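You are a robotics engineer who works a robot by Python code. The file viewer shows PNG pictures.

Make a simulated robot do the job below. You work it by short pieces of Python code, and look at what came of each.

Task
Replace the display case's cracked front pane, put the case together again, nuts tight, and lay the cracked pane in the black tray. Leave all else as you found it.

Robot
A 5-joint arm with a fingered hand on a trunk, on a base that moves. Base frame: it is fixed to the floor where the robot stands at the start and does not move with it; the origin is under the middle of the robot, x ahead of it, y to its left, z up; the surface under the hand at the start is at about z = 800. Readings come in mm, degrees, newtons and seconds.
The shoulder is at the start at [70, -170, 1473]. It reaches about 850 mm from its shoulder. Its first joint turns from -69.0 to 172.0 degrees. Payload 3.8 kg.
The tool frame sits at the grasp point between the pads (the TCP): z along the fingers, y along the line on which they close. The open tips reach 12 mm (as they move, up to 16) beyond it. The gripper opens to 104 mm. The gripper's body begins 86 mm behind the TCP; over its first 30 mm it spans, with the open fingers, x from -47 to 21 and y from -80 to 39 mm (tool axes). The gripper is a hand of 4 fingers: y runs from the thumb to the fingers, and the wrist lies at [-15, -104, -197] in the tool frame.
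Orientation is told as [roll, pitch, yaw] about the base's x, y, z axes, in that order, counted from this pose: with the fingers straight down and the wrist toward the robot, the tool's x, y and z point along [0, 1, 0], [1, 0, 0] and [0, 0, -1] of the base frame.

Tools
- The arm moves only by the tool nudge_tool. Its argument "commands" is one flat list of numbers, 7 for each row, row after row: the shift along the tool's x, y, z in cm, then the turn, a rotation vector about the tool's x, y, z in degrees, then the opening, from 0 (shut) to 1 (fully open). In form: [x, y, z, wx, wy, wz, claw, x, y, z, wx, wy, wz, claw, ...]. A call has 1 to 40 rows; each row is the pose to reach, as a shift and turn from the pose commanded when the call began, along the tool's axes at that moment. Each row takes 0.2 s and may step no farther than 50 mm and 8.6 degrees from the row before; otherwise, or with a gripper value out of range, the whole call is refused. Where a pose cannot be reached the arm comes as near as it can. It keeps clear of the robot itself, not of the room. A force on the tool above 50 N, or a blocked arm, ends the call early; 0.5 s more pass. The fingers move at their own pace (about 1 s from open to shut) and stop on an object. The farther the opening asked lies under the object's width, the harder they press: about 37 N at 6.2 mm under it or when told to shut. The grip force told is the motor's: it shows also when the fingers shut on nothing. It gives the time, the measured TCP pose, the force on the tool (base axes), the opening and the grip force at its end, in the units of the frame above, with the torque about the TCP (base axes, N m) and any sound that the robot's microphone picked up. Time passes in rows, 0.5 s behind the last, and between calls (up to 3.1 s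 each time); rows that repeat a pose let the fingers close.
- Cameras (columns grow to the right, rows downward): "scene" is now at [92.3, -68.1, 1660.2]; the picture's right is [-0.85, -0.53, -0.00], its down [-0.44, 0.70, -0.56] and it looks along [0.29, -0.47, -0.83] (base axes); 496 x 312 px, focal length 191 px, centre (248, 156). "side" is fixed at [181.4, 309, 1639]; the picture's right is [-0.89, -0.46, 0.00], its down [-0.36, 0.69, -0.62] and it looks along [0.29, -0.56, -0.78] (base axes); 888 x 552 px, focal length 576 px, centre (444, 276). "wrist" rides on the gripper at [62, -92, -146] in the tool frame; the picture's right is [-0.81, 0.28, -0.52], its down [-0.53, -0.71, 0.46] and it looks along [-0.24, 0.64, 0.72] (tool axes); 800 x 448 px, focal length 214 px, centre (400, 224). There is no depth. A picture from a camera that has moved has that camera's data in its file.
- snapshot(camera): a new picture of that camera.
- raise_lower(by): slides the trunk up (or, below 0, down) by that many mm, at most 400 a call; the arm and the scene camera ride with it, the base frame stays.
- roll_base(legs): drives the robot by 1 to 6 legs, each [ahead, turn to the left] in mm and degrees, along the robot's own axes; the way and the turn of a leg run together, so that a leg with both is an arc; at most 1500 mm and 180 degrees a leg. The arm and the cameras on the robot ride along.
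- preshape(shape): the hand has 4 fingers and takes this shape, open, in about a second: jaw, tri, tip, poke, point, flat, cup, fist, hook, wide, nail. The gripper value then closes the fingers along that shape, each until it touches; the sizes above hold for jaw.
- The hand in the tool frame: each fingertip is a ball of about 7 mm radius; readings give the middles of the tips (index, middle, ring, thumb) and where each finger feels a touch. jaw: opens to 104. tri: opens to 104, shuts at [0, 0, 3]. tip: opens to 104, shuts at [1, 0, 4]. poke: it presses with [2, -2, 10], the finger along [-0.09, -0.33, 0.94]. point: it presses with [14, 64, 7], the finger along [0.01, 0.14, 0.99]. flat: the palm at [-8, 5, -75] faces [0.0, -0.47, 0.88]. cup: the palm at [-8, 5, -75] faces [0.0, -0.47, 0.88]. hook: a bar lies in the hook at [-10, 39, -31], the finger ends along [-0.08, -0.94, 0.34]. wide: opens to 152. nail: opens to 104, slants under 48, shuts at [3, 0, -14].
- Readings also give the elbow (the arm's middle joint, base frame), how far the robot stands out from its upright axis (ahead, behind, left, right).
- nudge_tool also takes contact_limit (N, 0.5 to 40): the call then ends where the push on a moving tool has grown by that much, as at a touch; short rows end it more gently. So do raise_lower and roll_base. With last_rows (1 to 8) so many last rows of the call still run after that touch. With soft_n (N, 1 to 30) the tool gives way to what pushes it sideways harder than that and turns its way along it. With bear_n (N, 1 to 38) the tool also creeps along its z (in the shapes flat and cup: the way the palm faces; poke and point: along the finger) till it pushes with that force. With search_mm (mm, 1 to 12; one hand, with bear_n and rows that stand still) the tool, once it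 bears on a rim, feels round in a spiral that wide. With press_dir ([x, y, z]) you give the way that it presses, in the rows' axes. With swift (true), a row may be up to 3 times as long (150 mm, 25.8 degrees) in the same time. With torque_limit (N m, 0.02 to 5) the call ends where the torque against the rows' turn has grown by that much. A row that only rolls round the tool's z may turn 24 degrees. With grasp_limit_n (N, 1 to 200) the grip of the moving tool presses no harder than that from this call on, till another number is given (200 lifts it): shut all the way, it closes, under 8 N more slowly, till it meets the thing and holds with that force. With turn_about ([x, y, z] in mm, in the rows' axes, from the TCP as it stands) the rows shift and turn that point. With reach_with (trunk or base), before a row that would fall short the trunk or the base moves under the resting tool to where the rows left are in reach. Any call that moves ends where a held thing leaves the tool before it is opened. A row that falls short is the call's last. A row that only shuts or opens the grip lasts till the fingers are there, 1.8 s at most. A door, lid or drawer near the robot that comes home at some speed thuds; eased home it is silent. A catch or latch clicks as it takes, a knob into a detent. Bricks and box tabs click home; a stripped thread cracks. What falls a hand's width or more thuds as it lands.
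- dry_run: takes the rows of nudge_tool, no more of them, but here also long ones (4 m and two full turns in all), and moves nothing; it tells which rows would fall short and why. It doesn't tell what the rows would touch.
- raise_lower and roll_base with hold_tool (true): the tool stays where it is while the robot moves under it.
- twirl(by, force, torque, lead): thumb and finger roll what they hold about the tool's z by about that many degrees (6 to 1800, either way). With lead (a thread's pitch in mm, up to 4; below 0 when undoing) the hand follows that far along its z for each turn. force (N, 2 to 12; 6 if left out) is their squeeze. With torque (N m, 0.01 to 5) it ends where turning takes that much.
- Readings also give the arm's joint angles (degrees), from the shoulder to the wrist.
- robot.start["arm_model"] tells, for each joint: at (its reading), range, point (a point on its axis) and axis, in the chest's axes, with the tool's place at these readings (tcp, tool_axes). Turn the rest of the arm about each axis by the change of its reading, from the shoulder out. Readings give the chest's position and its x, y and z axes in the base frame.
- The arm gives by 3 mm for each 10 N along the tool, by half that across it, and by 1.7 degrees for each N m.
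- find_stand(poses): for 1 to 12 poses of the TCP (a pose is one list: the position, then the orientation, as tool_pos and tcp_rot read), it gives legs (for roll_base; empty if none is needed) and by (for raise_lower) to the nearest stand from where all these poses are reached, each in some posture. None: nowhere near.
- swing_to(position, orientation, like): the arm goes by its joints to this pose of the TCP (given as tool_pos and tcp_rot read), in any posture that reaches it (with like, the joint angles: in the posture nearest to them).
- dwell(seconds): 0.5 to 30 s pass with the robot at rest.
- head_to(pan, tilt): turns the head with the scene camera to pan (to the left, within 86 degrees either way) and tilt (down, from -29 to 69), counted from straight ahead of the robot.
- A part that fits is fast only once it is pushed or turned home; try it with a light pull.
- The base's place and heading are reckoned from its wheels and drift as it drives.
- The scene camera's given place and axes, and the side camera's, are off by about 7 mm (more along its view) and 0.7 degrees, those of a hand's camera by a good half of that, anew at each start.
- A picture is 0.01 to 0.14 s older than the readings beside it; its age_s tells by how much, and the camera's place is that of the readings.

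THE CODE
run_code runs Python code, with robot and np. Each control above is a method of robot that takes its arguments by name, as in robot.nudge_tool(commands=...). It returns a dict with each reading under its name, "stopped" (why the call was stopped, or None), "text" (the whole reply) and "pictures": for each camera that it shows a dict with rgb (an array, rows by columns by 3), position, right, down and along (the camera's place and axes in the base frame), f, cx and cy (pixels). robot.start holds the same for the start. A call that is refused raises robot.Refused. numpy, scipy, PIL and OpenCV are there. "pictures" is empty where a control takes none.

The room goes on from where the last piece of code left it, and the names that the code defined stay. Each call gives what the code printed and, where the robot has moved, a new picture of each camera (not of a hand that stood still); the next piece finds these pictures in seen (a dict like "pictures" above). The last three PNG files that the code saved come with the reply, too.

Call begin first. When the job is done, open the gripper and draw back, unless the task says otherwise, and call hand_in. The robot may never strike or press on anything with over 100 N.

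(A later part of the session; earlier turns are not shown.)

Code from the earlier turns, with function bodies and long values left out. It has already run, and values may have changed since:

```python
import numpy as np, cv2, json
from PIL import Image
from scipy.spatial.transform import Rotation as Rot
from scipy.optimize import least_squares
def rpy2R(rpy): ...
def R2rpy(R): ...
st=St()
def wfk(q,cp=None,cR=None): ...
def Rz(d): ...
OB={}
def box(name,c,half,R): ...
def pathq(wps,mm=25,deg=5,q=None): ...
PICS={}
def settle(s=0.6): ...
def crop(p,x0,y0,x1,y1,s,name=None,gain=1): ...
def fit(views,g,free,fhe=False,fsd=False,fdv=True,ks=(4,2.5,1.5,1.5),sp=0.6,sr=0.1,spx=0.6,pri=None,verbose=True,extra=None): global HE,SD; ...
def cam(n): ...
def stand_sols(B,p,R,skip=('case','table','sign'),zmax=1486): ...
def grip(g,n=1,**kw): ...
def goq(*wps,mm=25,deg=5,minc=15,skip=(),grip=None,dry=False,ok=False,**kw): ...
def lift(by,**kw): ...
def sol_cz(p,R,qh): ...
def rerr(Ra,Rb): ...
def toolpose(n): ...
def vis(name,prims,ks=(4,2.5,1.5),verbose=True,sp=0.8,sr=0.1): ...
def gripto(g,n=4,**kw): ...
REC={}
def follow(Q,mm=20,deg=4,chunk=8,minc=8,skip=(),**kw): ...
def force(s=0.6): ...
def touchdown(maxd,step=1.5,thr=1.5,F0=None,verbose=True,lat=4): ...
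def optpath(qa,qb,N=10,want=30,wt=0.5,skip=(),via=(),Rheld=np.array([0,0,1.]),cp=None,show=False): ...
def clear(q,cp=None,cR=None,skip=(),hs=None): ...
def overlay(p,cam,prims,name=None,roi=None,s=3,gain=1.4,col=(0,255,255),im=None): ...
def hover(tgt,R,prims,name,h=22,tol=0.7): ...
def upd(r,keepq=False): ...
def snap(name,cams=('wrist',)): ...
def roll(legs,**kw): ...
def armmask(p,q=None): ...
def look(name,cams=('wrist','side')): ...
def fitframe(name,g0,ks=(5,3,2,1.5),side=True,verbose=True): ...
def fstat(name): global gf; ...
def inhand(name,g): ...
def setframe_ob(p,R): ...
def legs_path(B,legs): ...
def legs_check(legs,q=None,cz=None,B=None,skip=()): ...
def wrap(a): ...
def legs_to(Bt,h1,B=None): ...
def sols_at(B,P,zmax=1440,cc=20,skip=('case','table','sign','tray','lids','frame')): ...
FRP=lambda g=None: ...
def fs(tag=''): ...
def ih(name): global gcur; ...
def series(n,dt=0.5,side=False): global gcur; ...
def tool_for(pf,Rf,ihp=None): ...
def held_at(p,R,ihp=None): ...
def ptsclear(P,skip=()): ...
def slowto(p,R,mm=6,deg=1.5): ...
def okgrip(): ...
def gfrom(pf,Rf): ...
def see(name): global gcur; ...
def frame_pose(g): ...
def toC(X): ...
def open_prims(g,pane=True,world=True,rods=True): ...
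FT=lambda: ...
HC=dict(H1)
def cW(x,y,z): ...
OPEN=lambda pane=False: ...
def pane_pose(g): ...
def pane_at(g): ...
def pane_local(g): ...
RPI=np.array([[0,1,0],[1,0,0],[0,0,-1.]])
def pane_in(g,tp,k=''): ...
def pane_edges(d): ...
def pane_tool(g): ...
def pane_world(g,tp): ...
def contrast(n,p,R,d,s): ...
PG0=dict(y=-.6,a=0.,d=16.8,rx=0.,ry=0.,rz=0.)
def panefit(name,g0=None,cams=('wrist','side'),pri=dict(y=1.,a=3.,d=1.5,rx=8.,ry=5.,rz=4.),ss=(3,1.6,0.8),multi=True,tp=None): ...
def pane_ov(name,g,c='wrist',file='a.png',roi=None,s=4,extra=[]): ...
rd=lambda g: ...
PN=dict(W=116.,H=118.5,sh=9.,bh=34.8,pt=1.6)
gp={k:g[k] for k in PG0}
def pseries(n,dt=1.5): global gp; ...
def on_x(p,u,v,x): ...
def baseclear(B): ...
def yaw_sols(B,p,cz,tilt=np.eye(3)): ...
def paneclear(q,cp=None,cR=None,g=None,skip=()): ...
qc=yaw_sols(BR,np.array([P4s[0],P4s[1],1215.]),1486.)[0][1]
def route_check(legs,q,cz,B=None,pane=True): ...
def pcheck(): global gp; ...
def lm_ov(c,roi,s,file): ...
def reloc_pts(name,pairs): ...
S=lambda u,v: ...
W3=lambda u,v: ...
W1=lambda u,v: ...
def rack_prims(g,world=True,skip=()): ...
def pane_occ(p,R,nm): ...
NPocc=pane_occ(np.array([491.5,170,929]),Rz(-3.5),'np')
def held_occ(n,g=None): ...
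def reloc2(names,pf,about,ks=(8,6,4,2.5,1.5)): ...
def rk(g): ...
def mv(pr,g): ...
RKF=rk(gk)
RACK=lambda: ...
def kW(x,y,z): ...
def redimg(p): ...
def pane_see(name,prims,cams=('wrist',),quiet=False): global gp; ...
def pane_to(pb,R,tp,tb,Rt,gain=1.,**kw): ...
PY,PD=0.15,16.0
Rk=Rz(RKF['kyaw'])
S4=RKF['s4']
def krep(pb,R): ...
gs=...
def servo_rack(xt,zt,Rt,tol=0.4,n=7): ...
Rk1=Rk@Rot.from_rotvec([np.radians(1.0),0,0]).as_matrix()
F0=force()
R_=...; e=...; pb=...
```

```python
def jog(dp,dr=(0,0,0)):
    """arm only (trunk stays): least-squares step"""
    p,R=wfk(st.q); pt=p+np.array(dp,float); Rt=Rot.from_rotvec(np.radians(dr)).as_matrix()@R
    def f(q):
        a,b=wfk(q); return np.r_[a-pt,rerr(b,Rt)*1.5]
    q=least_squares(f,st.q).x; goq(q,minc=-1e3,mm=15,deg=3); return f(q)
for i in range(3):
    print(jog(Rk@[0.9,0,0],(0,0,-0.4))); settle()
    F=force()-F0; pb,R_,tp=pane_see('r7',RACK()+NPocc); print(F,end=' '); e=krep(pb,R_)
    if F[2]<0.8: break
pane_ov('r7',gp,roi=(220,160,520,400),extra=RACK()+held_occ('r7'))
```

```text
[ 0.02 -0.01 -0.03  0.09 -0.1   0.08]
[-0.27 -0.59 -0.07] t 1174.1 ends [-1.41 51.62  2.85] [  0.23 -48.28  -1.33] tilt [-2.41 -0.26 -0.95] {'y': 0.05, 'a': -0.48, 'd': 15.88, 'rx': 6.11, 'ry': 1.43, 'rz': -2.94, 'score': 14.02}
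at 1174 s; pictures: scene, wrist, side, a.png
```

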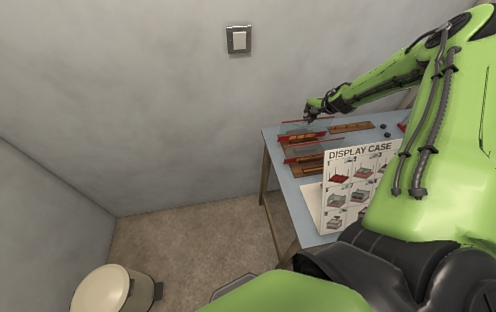

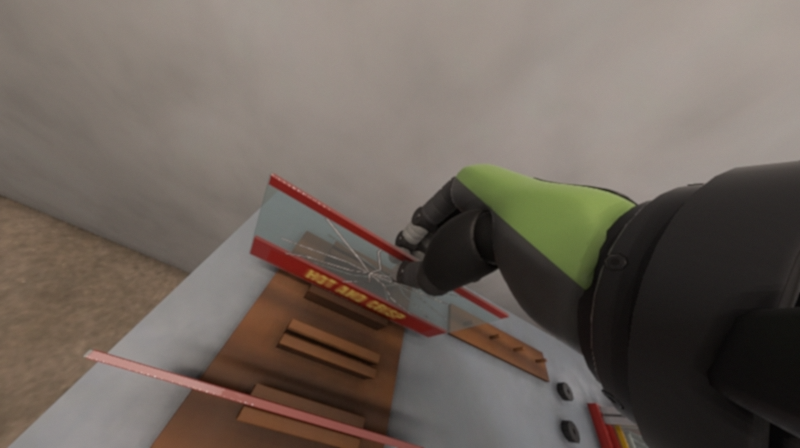

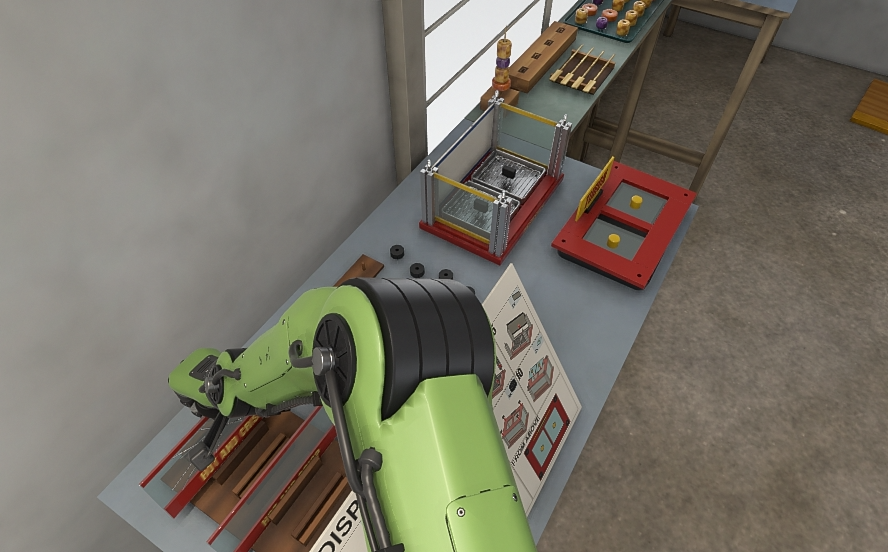

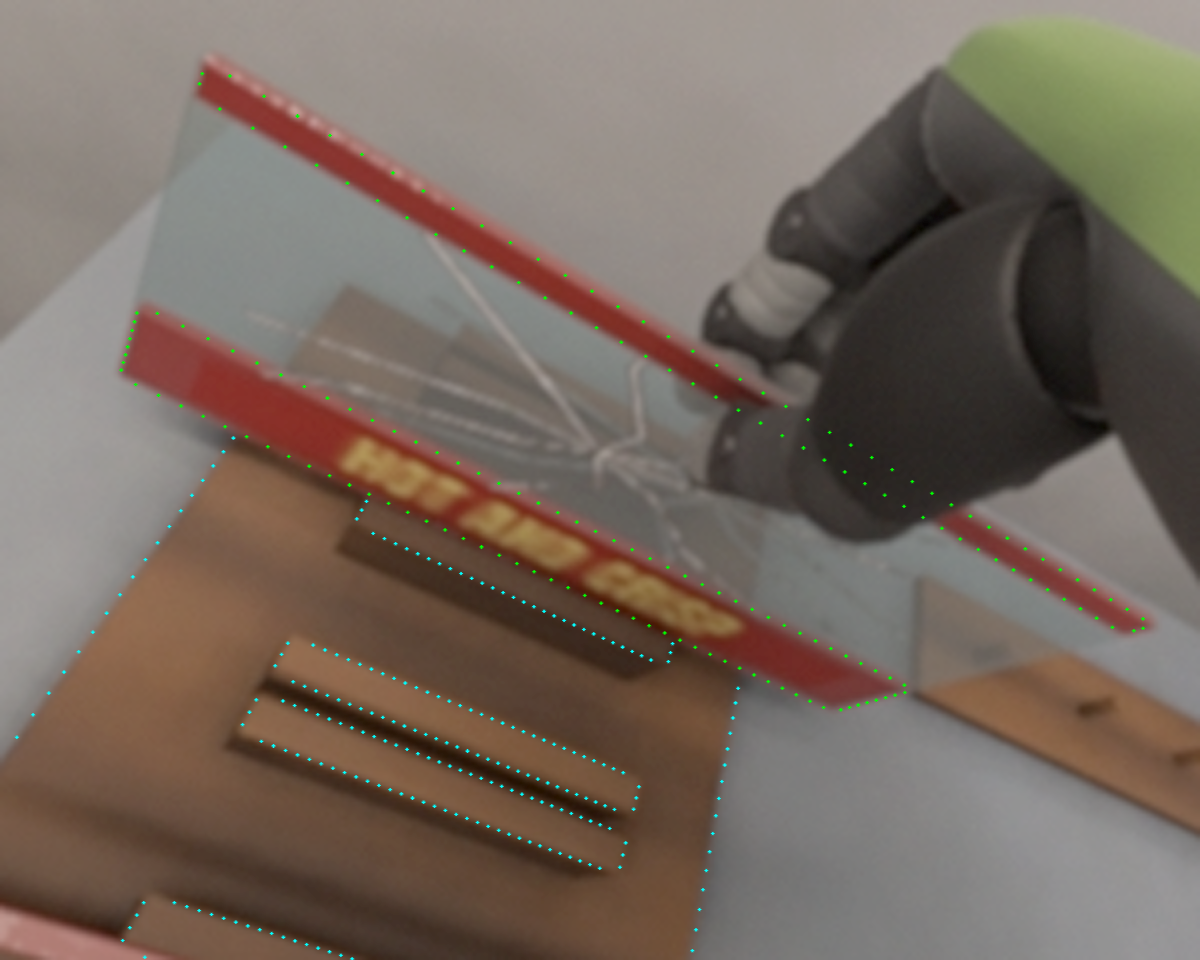

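```python
jog(Rk@[0.8,0,0],(0,0,-1.0)); settle()
pb,R_,tp=pane_see('r7',RACK()+NPocc); e=krep(pb,R_)
d_,F_=touchdown(6,1.5,1.5,F0)
pb,R_,tp=pane_see('r7',RACK()+NPocc); e=krep(pb,R_)
if F_[2]<1.5:
    d_,F_=touchdown(26,2,1.5,F0)
    pb,R_,tp=pane_see('r7',RACK()+NPocc); e=krep(pb,R_)
pane_ov('r7',gp,roi=(220,160,520,400),extra=RACK()+held_occ('r7'))
```

```text
t 1175.0 ends [ 1.45 52.13  2.9 ] [  0.27 -47.79  -1.01] tilt [-2.22  0.34  0.68] {'y': 0.01, 'a': -0.01, 'd': 15.8, 'rx': 5.52, 'ry': 0.66, 'rz': -1.94, 'score': 13.92}
touchdown [(1.5, np.float64(940.4), [-0.4, 0.0, 0.1]), (3.0, np.float64(937.8), [-0.4, -0.3, 0.3]), (4.5, np.float64(937.3), [-0.7, -0.5, 0.2]), (6.0, np.float64(936.8), [-0.6, -0.4, -0.2])]
t 1179.8 ends [ 0.76 50.16 -2.64] [  0.17 -49.81  -5.21] tilt [-1.47  0.09  0.34] {'y': 0.15, 'a': -0.13, 'd': 15.98, 'rx': 5.5, 'ry': 0.11, 'rz': -2.39, 'score': 14.28}
touchdown [(2, np.float64(932.9), [-0.4, -0.2, 0.0]), (4, np.float64(931.9), [-0.4, -0.6, -0.1]), (6, np.float64(930.0), [-0.3, -0.6, 0.0]), (8, np.float64(926.5), [-0.2, -0.4, 0.1]), (10, np.float64(924.1), [-0.3, -0.2, 0.1]), (12, np.float64(923.5), [-0.0, -0.6, -0.1]), (14, np.float64(921.0), [-0.7, -0.9, 0.0]), (16, np.float64(918.9), [-0.4, -0.2, -0.0]), (18, np.float64(916.8), [-0.2, -0.3, 0.1]), (20, np.float64(915.5), [-0.4, 0.5, 1.8])]
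t 1192.0 ends [  1.28  47.79 -24.17] [  0.57 -52.21 -23.98] tilt [0.12 0.08 0.41] {'y': 0.2, 'a': -0.06, 'd': 16.1, 'rx': 5.37, 'ry': -1.48, 'rz': -2.44, 'score': 12.6}
at 1192 s; pictures: scene, wrist, side, a.png
```

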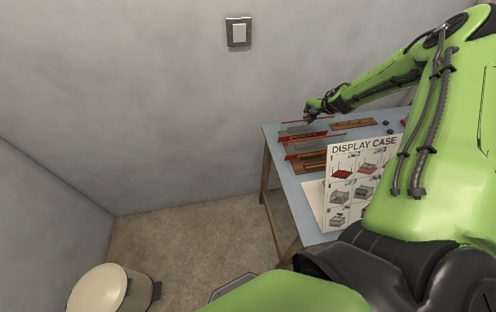

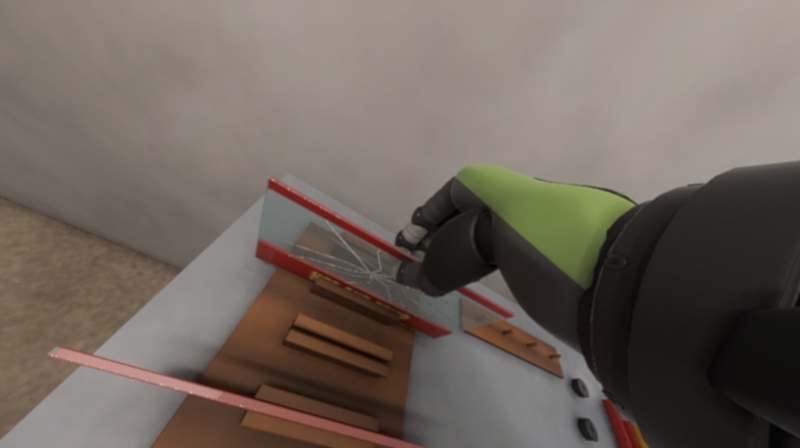

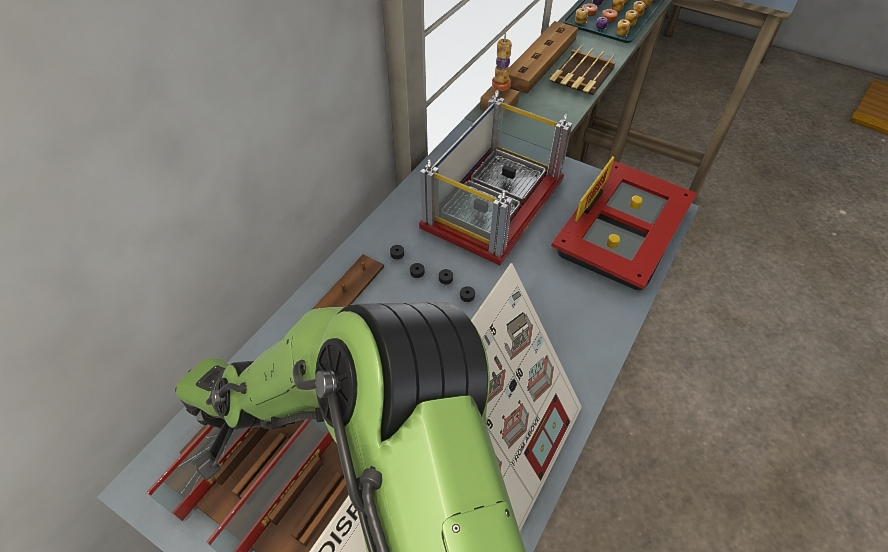

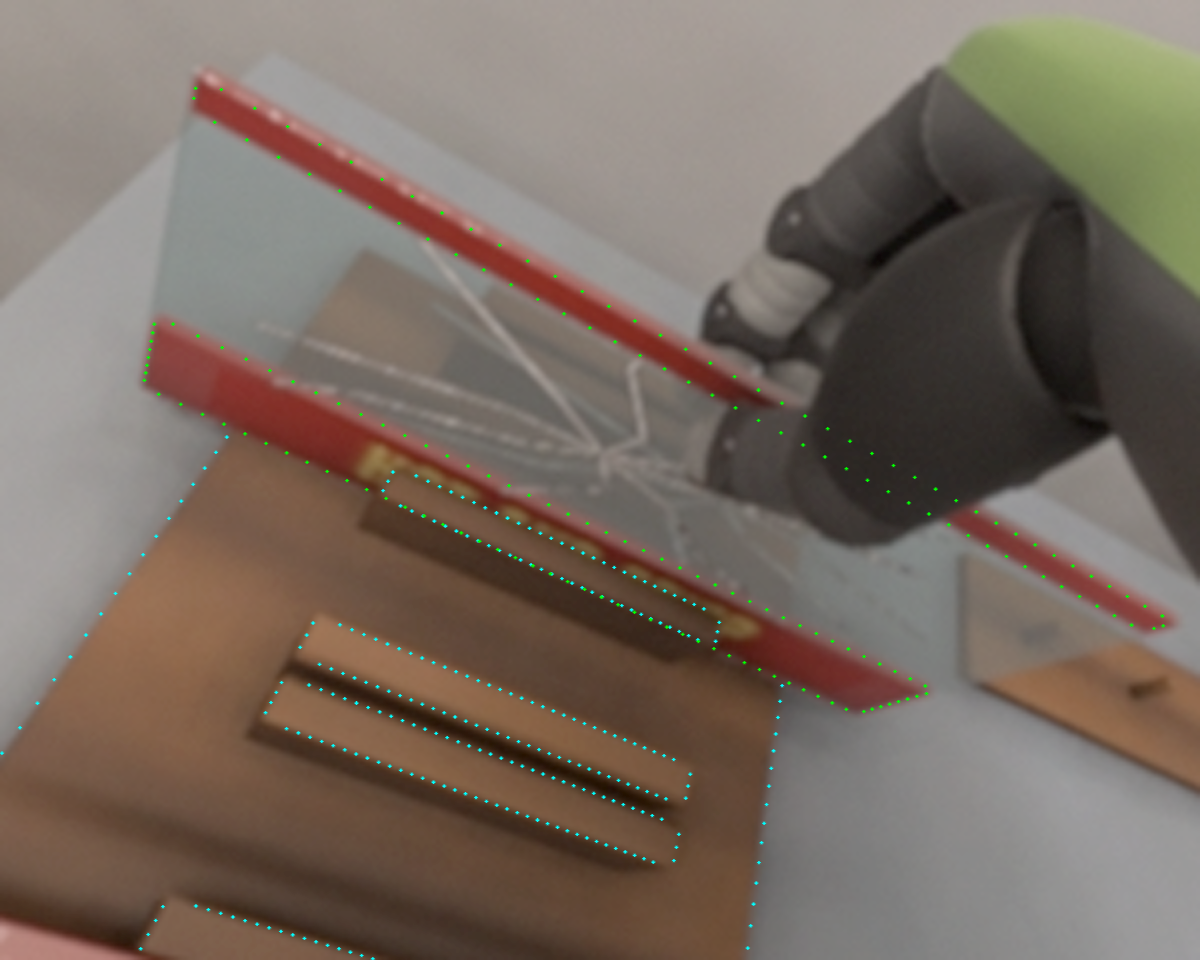

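```python
REC['oldpane_rack']=dict(B=st.B.copy(),q=st.q.copy(),cz=st.cz,tp=tp)
gripto(0.10,2); gripto(0.28,3); settle(); fs()
lift(45,contact_limit=3); settle(); fs()
look('r8')
crop(PICS['r8_wrist'],20,150,560,448,2.3,'a.png',1.3)
```

```text
t 1195.5 z 915.9 F [0.2, -0.05, 0.22] M [0.03, 0.01, 0.01] w 30.3 gf 0.1 tips [[9.5, 21.4, 4.1], [-8.1, 20.5, 3.9], [-25.2, -6.6, -56.3], [-0.2, -21.7, 2.9]] []
 t 1199.6 z 959.3 F [-0.11, -0.25, -0.13] M [-0.01, 0.04, 0.0] w 30.3 gf 0.0 tips [[9.5, 21.4, 4.1], [-8.1, 20.5, 3.9], [-25.2, -6.6, -56.3], [-0.2, -21.7, 2.9]] []
at 1200 s; pictures: scene, wrist, side, a.png
```

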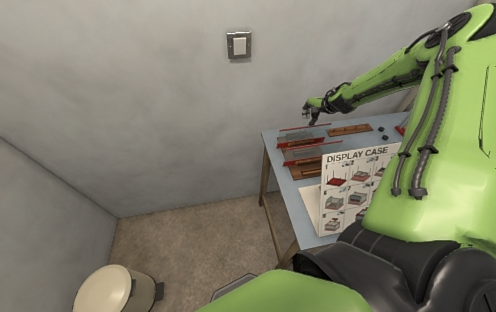

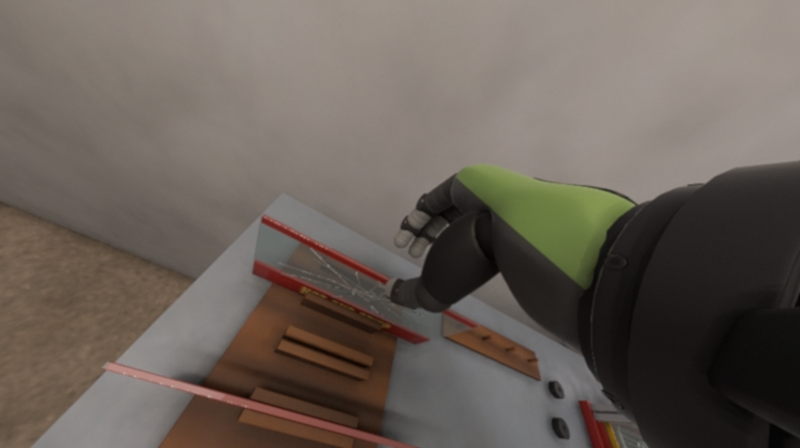

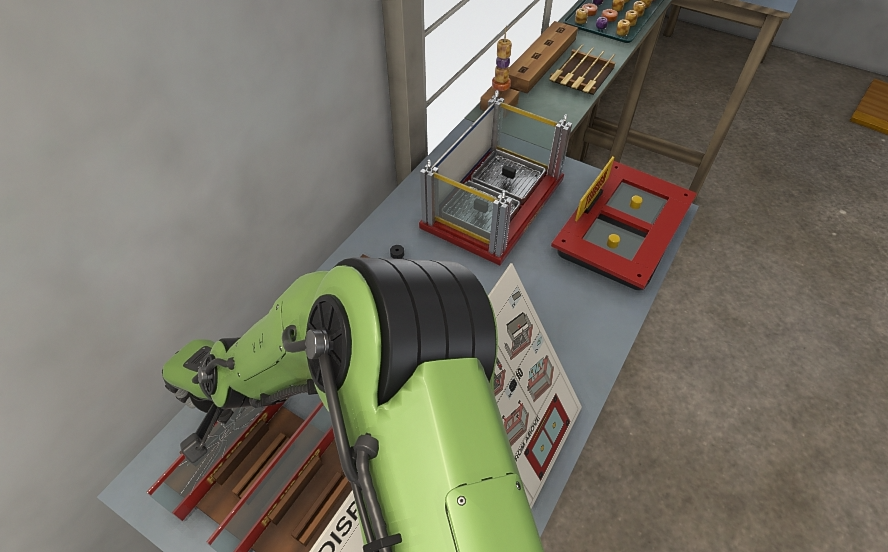

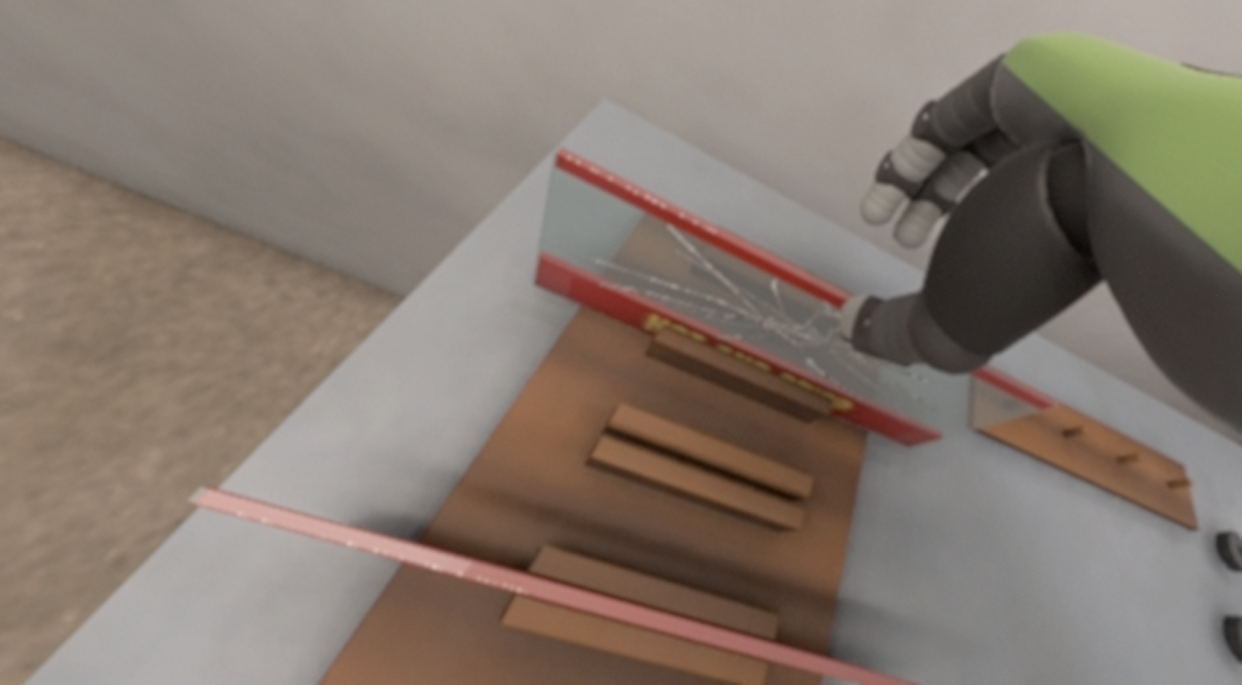

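```python
def pane_static(name,p0,R0,cams=('wrist','side'),pri=dict(y=3.,a=3.,d=1.5,rx=3.,ry=.5,rz=1.),multi=False):
    """pane standing near top-centre p0, axes R0: use a virtual tool frame"""
    Rt=R0@RPI.T; tp=(p0-Rt@[0,0,3.5-16],Rt)
    g=panefit(name,dict(y=0.,a=0.,d=16.,rx=0.,ry=0.,rz=0.),cams=cams,pri=pri,multi=multi,tp=tp); p,R=pane_world(g,tp); return p,R,g
PICS['c12_side']['mask']=[]
pn,Rn,g=pane_static('c12',kW(RKF['s2'],0,926.5),Rk,cams=('side',),pri=dict(y=3.,a=3.,rx=3.,rz=1.)); print(Rk.T@(pn-kW(0,0,0)),rd(g))
box('oldpane',kW(S4,-2,868),[8,118,61],Rk)
Rn_g=Rot.from_rotvec(Rk@[0,np.radians(2.0),0]).as_matrix()@rpy2R([0,0,RKF['kyaw']]); print(R2rpy(Rn_g), Rn_g@[-15,-104,-197])
tgt=pn+[0,0,-11.5]
cz,q=sol_cz(tgt,Rn_g,[-57,113,99,-18,125]); print(cz,q,clear(q,np.array([st.B[0],st.B[1],cz]),skip=('newpane','rack')))
lift(cz+60-st.cz); print(goq(q,dry=True)[-1])
goq(q,minc=15); settle()
pv,Rv=vis('n0',RACK()+NPocc+pane_occ(kW(S4,-2,926.5),Rk,'old'))
pn,Rn,g=pane_static('n0',pn,Rn,cams=('wrist',)); print(Rk.T@(pn-kW(0,0,0)),rd(g),rerr(Rk,Rn))
crop(PICS['n0_wrist'],150,150,560,448,3,'a.png',1.3)
```

```text
[-50.93  -0.14 926.5 ] {'y': 0.85, 'a': -0.14, 'd': 16.0, 'rx': 0.27, 'ry': 0.0, 'rz': -0.08, 'score': 16.74}
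[ 0.    2.   -3.81] [-97.84  -8.52 200.51]
1311.678397392251 [-59.75 116.71  96.93 -15.72 128.33] (28.334309578393345, 'sheet', 'fore')
rows 6 clear (40.16479088588302, 'newpane', 'hand2')
[-59.75 116.71  96.93 -15.72 128.33]

   n0_wrist 96 / 96 med 0.14 [-0.29, -0.37, 0.24, -0.02, 0.05, 0.0]
[-51.06   0.69 926.78] {'y': -0.05, 'a': 0.81, 'd': 16.28, 'rx': -0.3, 'ry': -0.04, 'rz': 0.12, 'score': 10.55} [0.04 0.03 0.05]
at 1204 s; pictures: scene, wrist, side, a.png
```

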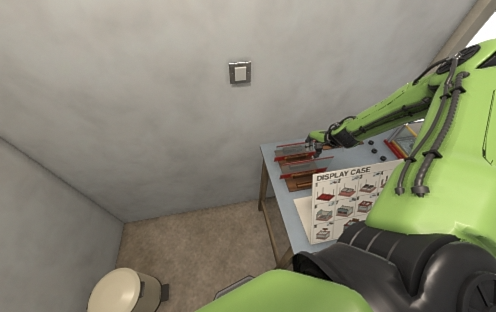

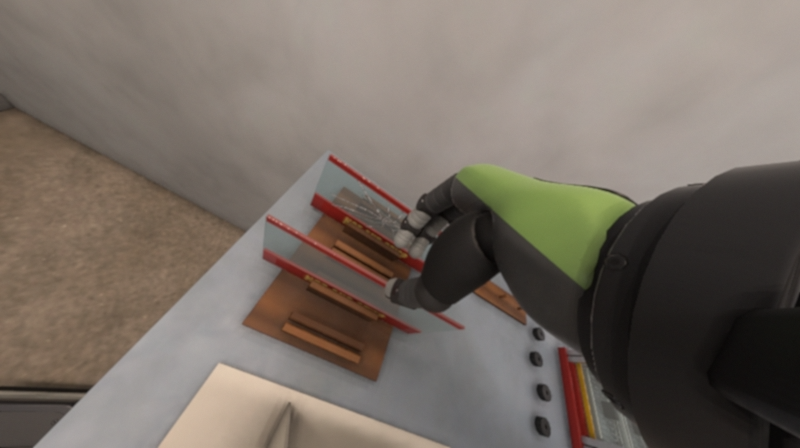

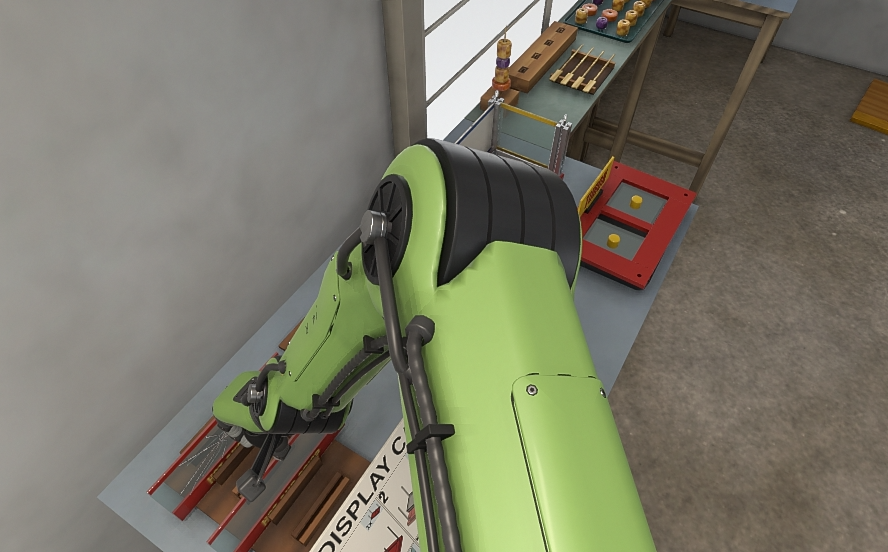

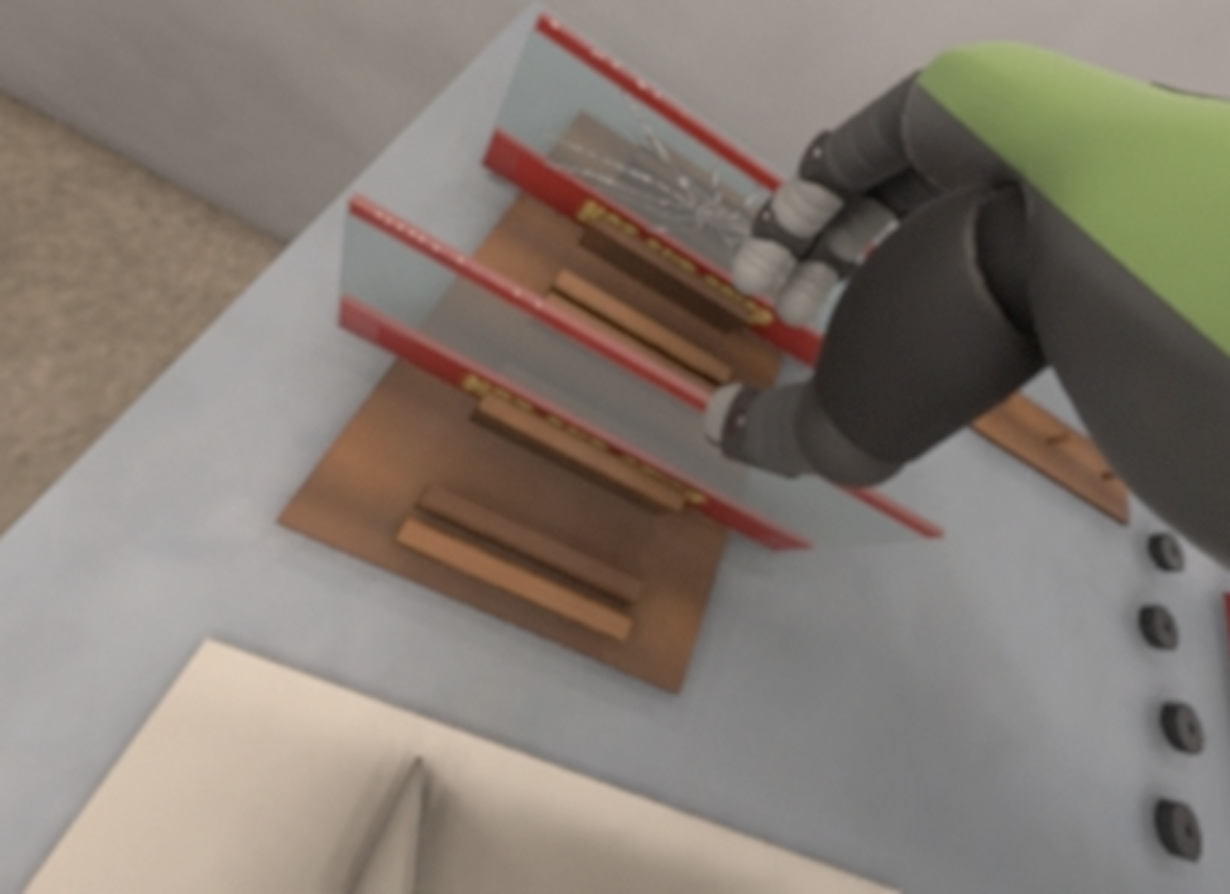

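```python
RK2=lambda:RACK()+pane_occ(pn,Rn,'np')+pane_occ(kW(S4,-2,926.5),Rk,'old')
tgt=pn+[0,0,-12.5]+Rk@[0.1,0,0]
pv,Rv=hover(tgt,Rn_g,RK2(),'n1',h=30); print(pv-tgt,rerr(Rn_g,Rv))
r=robot.head_to(pan=-45,tilt=48); upd(r,True); snap('n1',('scene',))
lift(-(pv-tgt)[2],contact_limit=2); settle(); fs()
pv,Rv=vis('n2',RK2(),verbose=False); print(tgt-pv,rerr(Rn_g,Rv)); snap('n2',('scene',))
a=crop(PICS['n1_scene'],180,80,340,220,4,None,1.1); b=crop(PICS['n2_scene'],180,80,340,220,4,None,1.1); Image.fromarray(np.hstack([a,b])).save('a.png')
```

```text
err [  0.07   0.5  -29.95] [-0.17 -0.3   0.11] med 0.16 n 76
[-0.07 -0.5  29.95] [-0.17 -0.3   0.11]
 t 1210.0 z 915.1 F [0.23, -0.28, -0.44] M [0.03, 0.0, -0.01] w 30.3 gf 0.1 tips [[9.5, 21.4, 4.1], [-8.1, 20.5, 3.9], [-25.2, -6.6, -56.3], [-0.2, -21.7, 2.9]] []
[-0.92  0.29 -0.65] [-0.35 -0.08  0.07]
at 1210 s; pictures: scene, wrist, side, a.png
```

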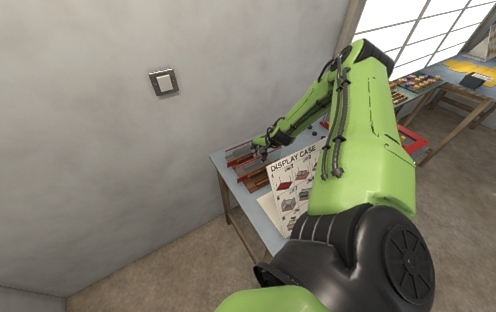

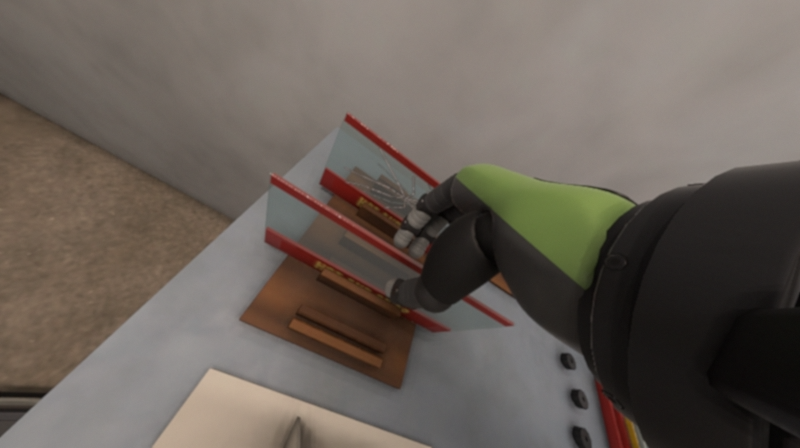

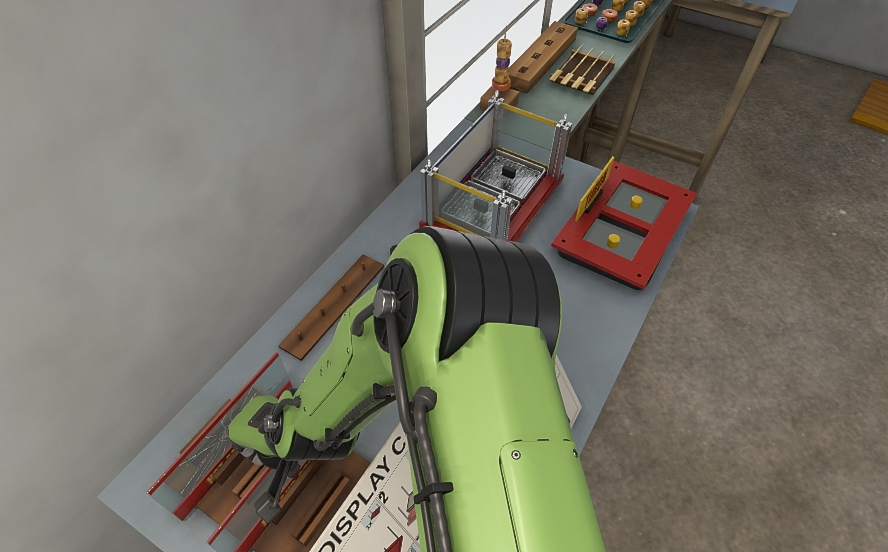

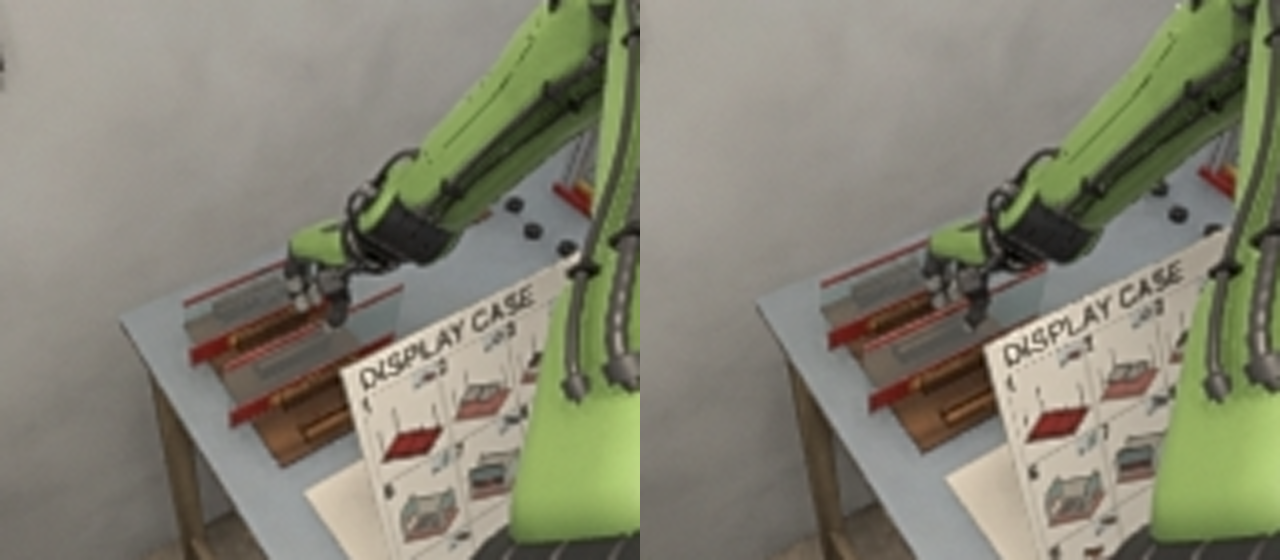

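```python
jog(Rk@[-0.7,0,0]); lift(-0.6); settle()
pv,Rv=vis('n2',RK2(),verbose=False); print(tgt-pv)
PD=float(pn[2]-pv[2]+3.5); print('d',PD)
gripto(0.12,3,grasp_limit_n=8); grip(0,1,grasp_limit_n=8); upd(robot.dwell(seconds=1.0),True); fs()
lift(5,contact_limit=3); settle(); fs()
gp=dict(PG0,d=PD,y=PY,rx=-2)
lift(40,contact_limit=3); settle(); fs()
OB.pop('newpane')
look('n3'); gp=panefit('n3',dict(PG0,d=PD,y=PY),cams=('wrist',),pri=dict(y=.5,a=2,d=1,rx=8.,ry=5.,rz=4.)); print(rd(gp))
pane_ov('n3',gp,roi=(220,160,540,400))
```

```text
[0.53 0.82 0.72]
d 16.71868794867123
 t 1216.0 z 913.6 F [0.15, -0.1, 0.07] M [0.01, -0.04, -0.02] w 0.0 gf 8.2 tips [[9.0, 6.0, 3.8], [-9.3, 7.4, 4.4], [-24.6, -6.4, -64.0], [0.3, -7.5, 2.8]] ['touch: [[9.6, 1.9, 4.1], [-8.7, 0.7, 3.6], -, [-0.3, -1.9, 2.5]]']
 t 1217.4 z 918.4 F [0.14, 0.19, -1.02] M [0.02, -0.01, 0.03] w 0.0 gf 8.6 tips [[9.0, 6.0, 3.8], [-8.3, 6.1, 4.1], [-25.6, -3.5, -66.4], [0.3, -7.5, 2.8]] ['touch: [[9.1, 0.5, 3.7], [-8.6, 1.0, 4.6], -, [0.5, -2.1, 2.9]]']
 t 1221.0 z 957.2 F [-0.01, 0.22, -0.87] M [-0.03, -0.02, -0.01] w 0.0 gf 8.2 tips [[9.0, 6.0, 3.8], [-8.4, 7.4, 3.9], [-25.6, -3.5, -66.4], [-0.4, -7.7, 2.9]] ['touch: [[8.1, 0.4, 4.9], [-9.4, 0.8, 4.2], -, [-0.1, -2.5, 3.9]]']
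{'y': 0.59, 'a': 0.9, 'd': 17.82, 'rx': 1.5, 'ry': 0.68, 'rz': -1.99, 'score': 12.3}
at 1221 s; pictures: scene, wrist, side, a.png
```

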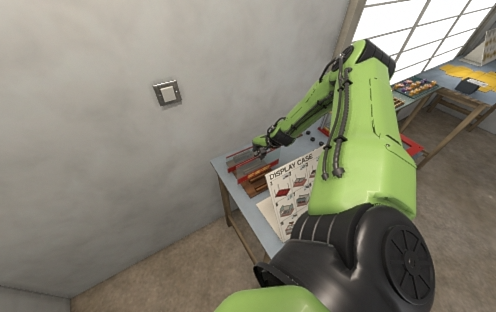

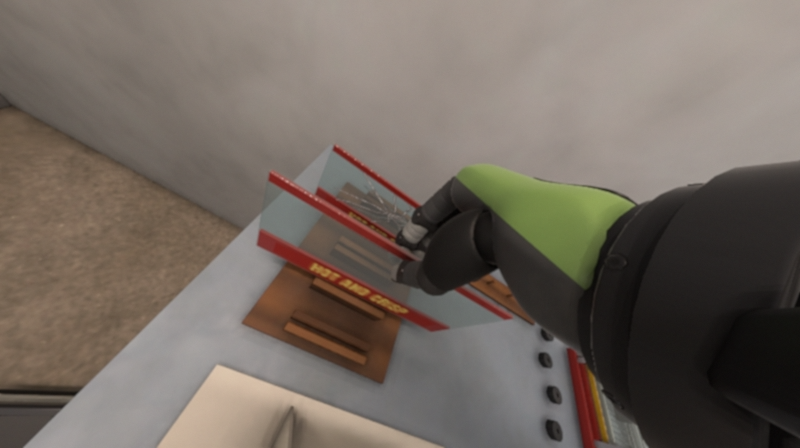

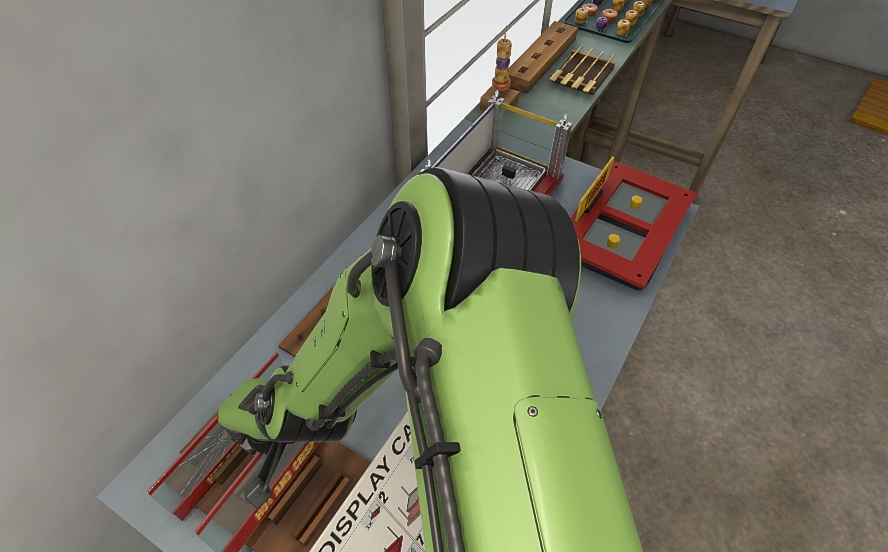

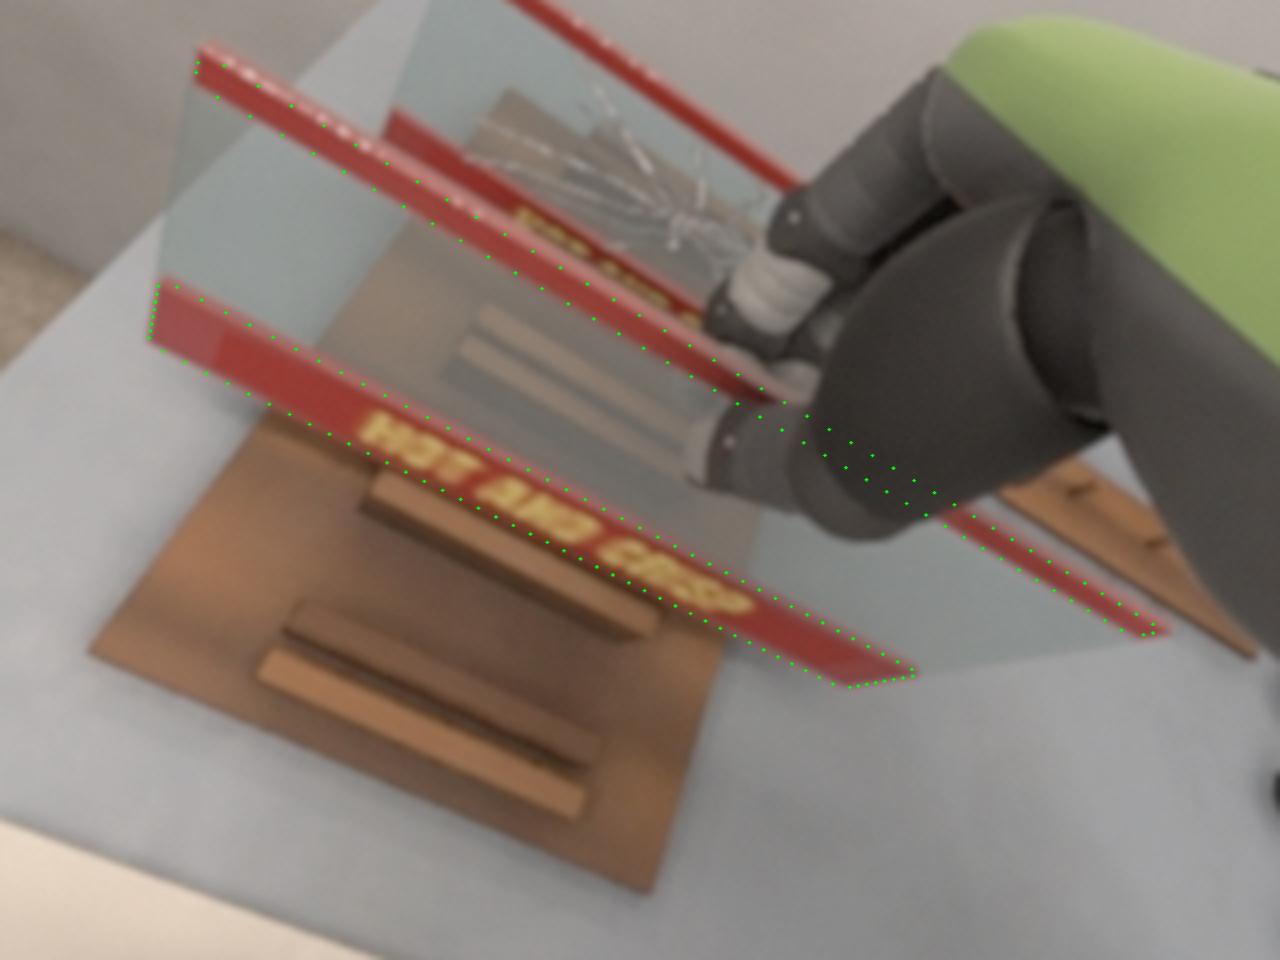

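```python
PD=17.3
lift(200); settle(); print(st.p)
Q=optpath(st.q,qc,N=6,want=40,wt=1.0); print([('%.0f %s'%paneclear(q)) for q in pathq(Q,25,5)])
follow(Q,mm=12,deg=2.5,minc=30); settle(); pcheck(); print(st.p)
Pp=cW(-75,0,936); Rp5=Rot.from_rotvec(Rz(HC['yaw'])@[0,np.radians(-5),0]).as_matrix()@rpy2R([0,0,HC['yaw']+1.8]); print(R2rpy(Rp5))
for B in [(-146,-128,13),(-160,-100,10),(-150,-80,8),(-170,-60,10),(-200,-60,13)]:
    print(B,stand_sols(np.array(B,float),Pp,Rp5))
```

```text
[ 494.65  170.6  1090.1 ]
path: rows 13 max tilt 1.4 clear 86.0 ('wall', 'hand3') ends 111.2 86.0
['104 oldpane', '100 oldpane', '100 oldpane', '103 oldpane', '109 oldpane', '116 oldpane', '126 oldpane', '136 oldpane', '143 wall', '133 wall', '123 wall', '114 wall']
{'y': 0.67, 'a': 1.18, 'd': 18.32, 'rx': 2.35, 'ry': 1.53, 'rz': -3.0, 'score': 15.69}
[ 598.69  197.64 1215.2 ]
[-0.16 -5.   -2.25]
(-146, -128, 13) [(1311, [-53, 109, 102, -23, 121], (100.09824579191132, 'frame', 'hand2'), 203)]
(-160, -100, 10) [(1288, [-53, 115, 97, -16, 124], (100.10192972180207, 'frame', 'hand2'), 198)]
(-150, -80, 8) [(1283, [-52, 115, 96, -14, 122], (100.09924943827026, 'frame', 'hand2'), 190)]
(-170, -60, 10) [(1282, [-52, 113, 89, -8, 122], (100.11120271549458, 'frame', 'hand2'), 203)]
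(-200, -60, 13) [(1279, [-53, 112, 83, -5, 124], (100.12398512272974, 'frame', 'hand2'), 220)]
at 1230 s; pictures: scene, wrist, side
```

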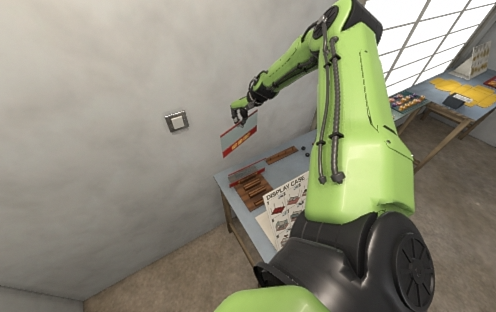

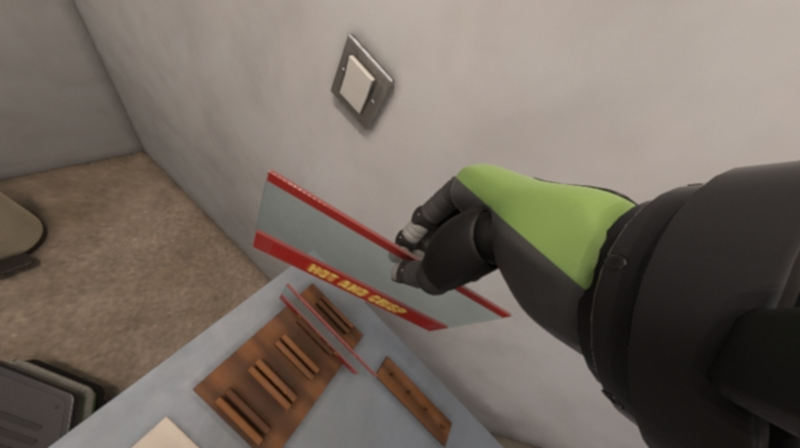

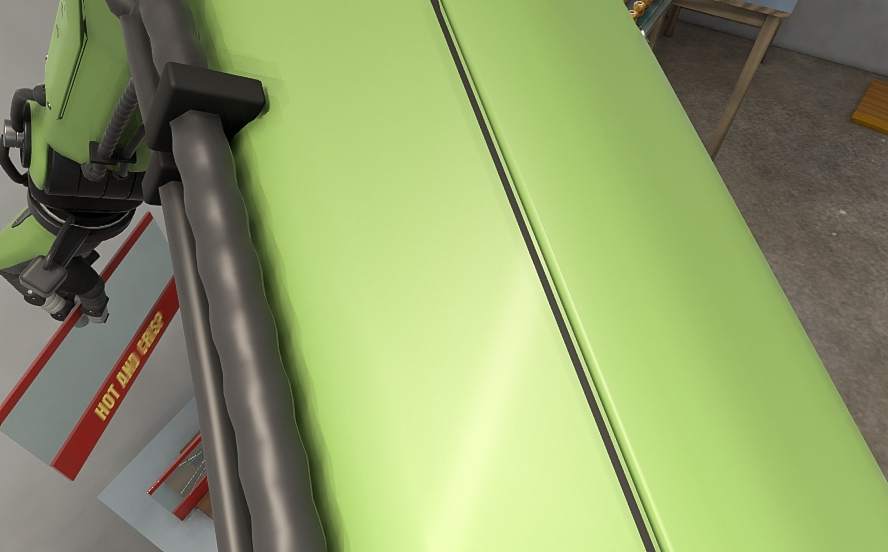

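```python
REC['rack_stand']=st.B.copy()
BC=np.array([-146,-128,13.3])
route_check([[-200,0]],st.q,st.cz); roll([[-200,0]]); pcheck()
dv=BC[:2]-st.B[:2]; h1=np.degrees(np.arctan2(dv[1],dv[0])); LG=[[0,wrap(h1-st.B[2])],[np.hypot(*dv),0],[0,wrap(BC[2]-h1)]]; route_check(LG,st.q,st.cz)
roll(LG[:1]); pcheck()
hd=np.array([np.cos(np.radians(st.B[2])),np.sin(np.radians(st.B[2]))]); d=(BC[:2]-st.B[:2])@hd
route_check([[d,0],[0,wrap(BC[2]-st.B[2])]],st.q,st.cz)
roll([[d,0]]); pcheck()
roll([[0,wrap(BC[2]-1.2-st.B[2])]]); pcheck()
r=robot.head_to(pan=-35,tilt=55); upd(r,True)
look('k0',('wrist','side','scene'))
overlay(PICS['k0_wrist'],cam('k0_wrist'),OPEN(),'a.png',(100,150,600,448),2.5);
```

```text
legs [[-200, 0]] end [-235.7, 526.3, 10.0] arm 101 wall hand3 base 31 chest 310
pane (51.63596200345096, 'sheet')
base [-236.28, 528.57, 9.61] odo [-243.0, 528.9, 8.7] clear 65
{'y': 0.65, 'a': 1.05, 'd': 18.45, 'rx': 2.32, 'ry': 1.59, 'rz': -2.98, 'score': 12.87}
legs [[0.0, -91.8], [662.8, 0.0], [0.0, 95.5]] end [-146.0, -128.0, 13.3] arm 125 wall hand3 base 65 chest 275
pane (40.635275993772325, 'sheet')
base [-238.55, 527.23, -81.07] odo [-244.2, 528.8, -82.0] clear 101
{'y': 0.61, 'a': 0.99, 'd': 18.29, 'rx': 2.96, 'ry': 0.21, 'rz': -1.56, 'score': 15.91}
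legs [[661.7, 0.0], [0.0, 94.4]] end [-135.8, -126.4, 13.3] arm 115 wall hand3 base 84 chest 266
pane (133.74571725224155, 'case')
base [-134.68, -122.84, -81.43] odo [-151.1, -122.3, -82.5] clear 139
{'y': 0.58, 'a': 0.86, 'd': 18.29, 'rx': 2.72, 'ry': -0.36, 'rz': 0.2, 'score': 15.98}
base [-134.46, -124.03, 14.24] odo [-152.6, -123.1, 13.3] clear 241
{'y': 0.97, 'a': -0.33, 'd': 19.0, 'rx': 2.66, 'ry': 0.34, 'rz': -1.19, 'score': 14.04}
at 1250 s; pictures: scene, wrist, side, a.png
```

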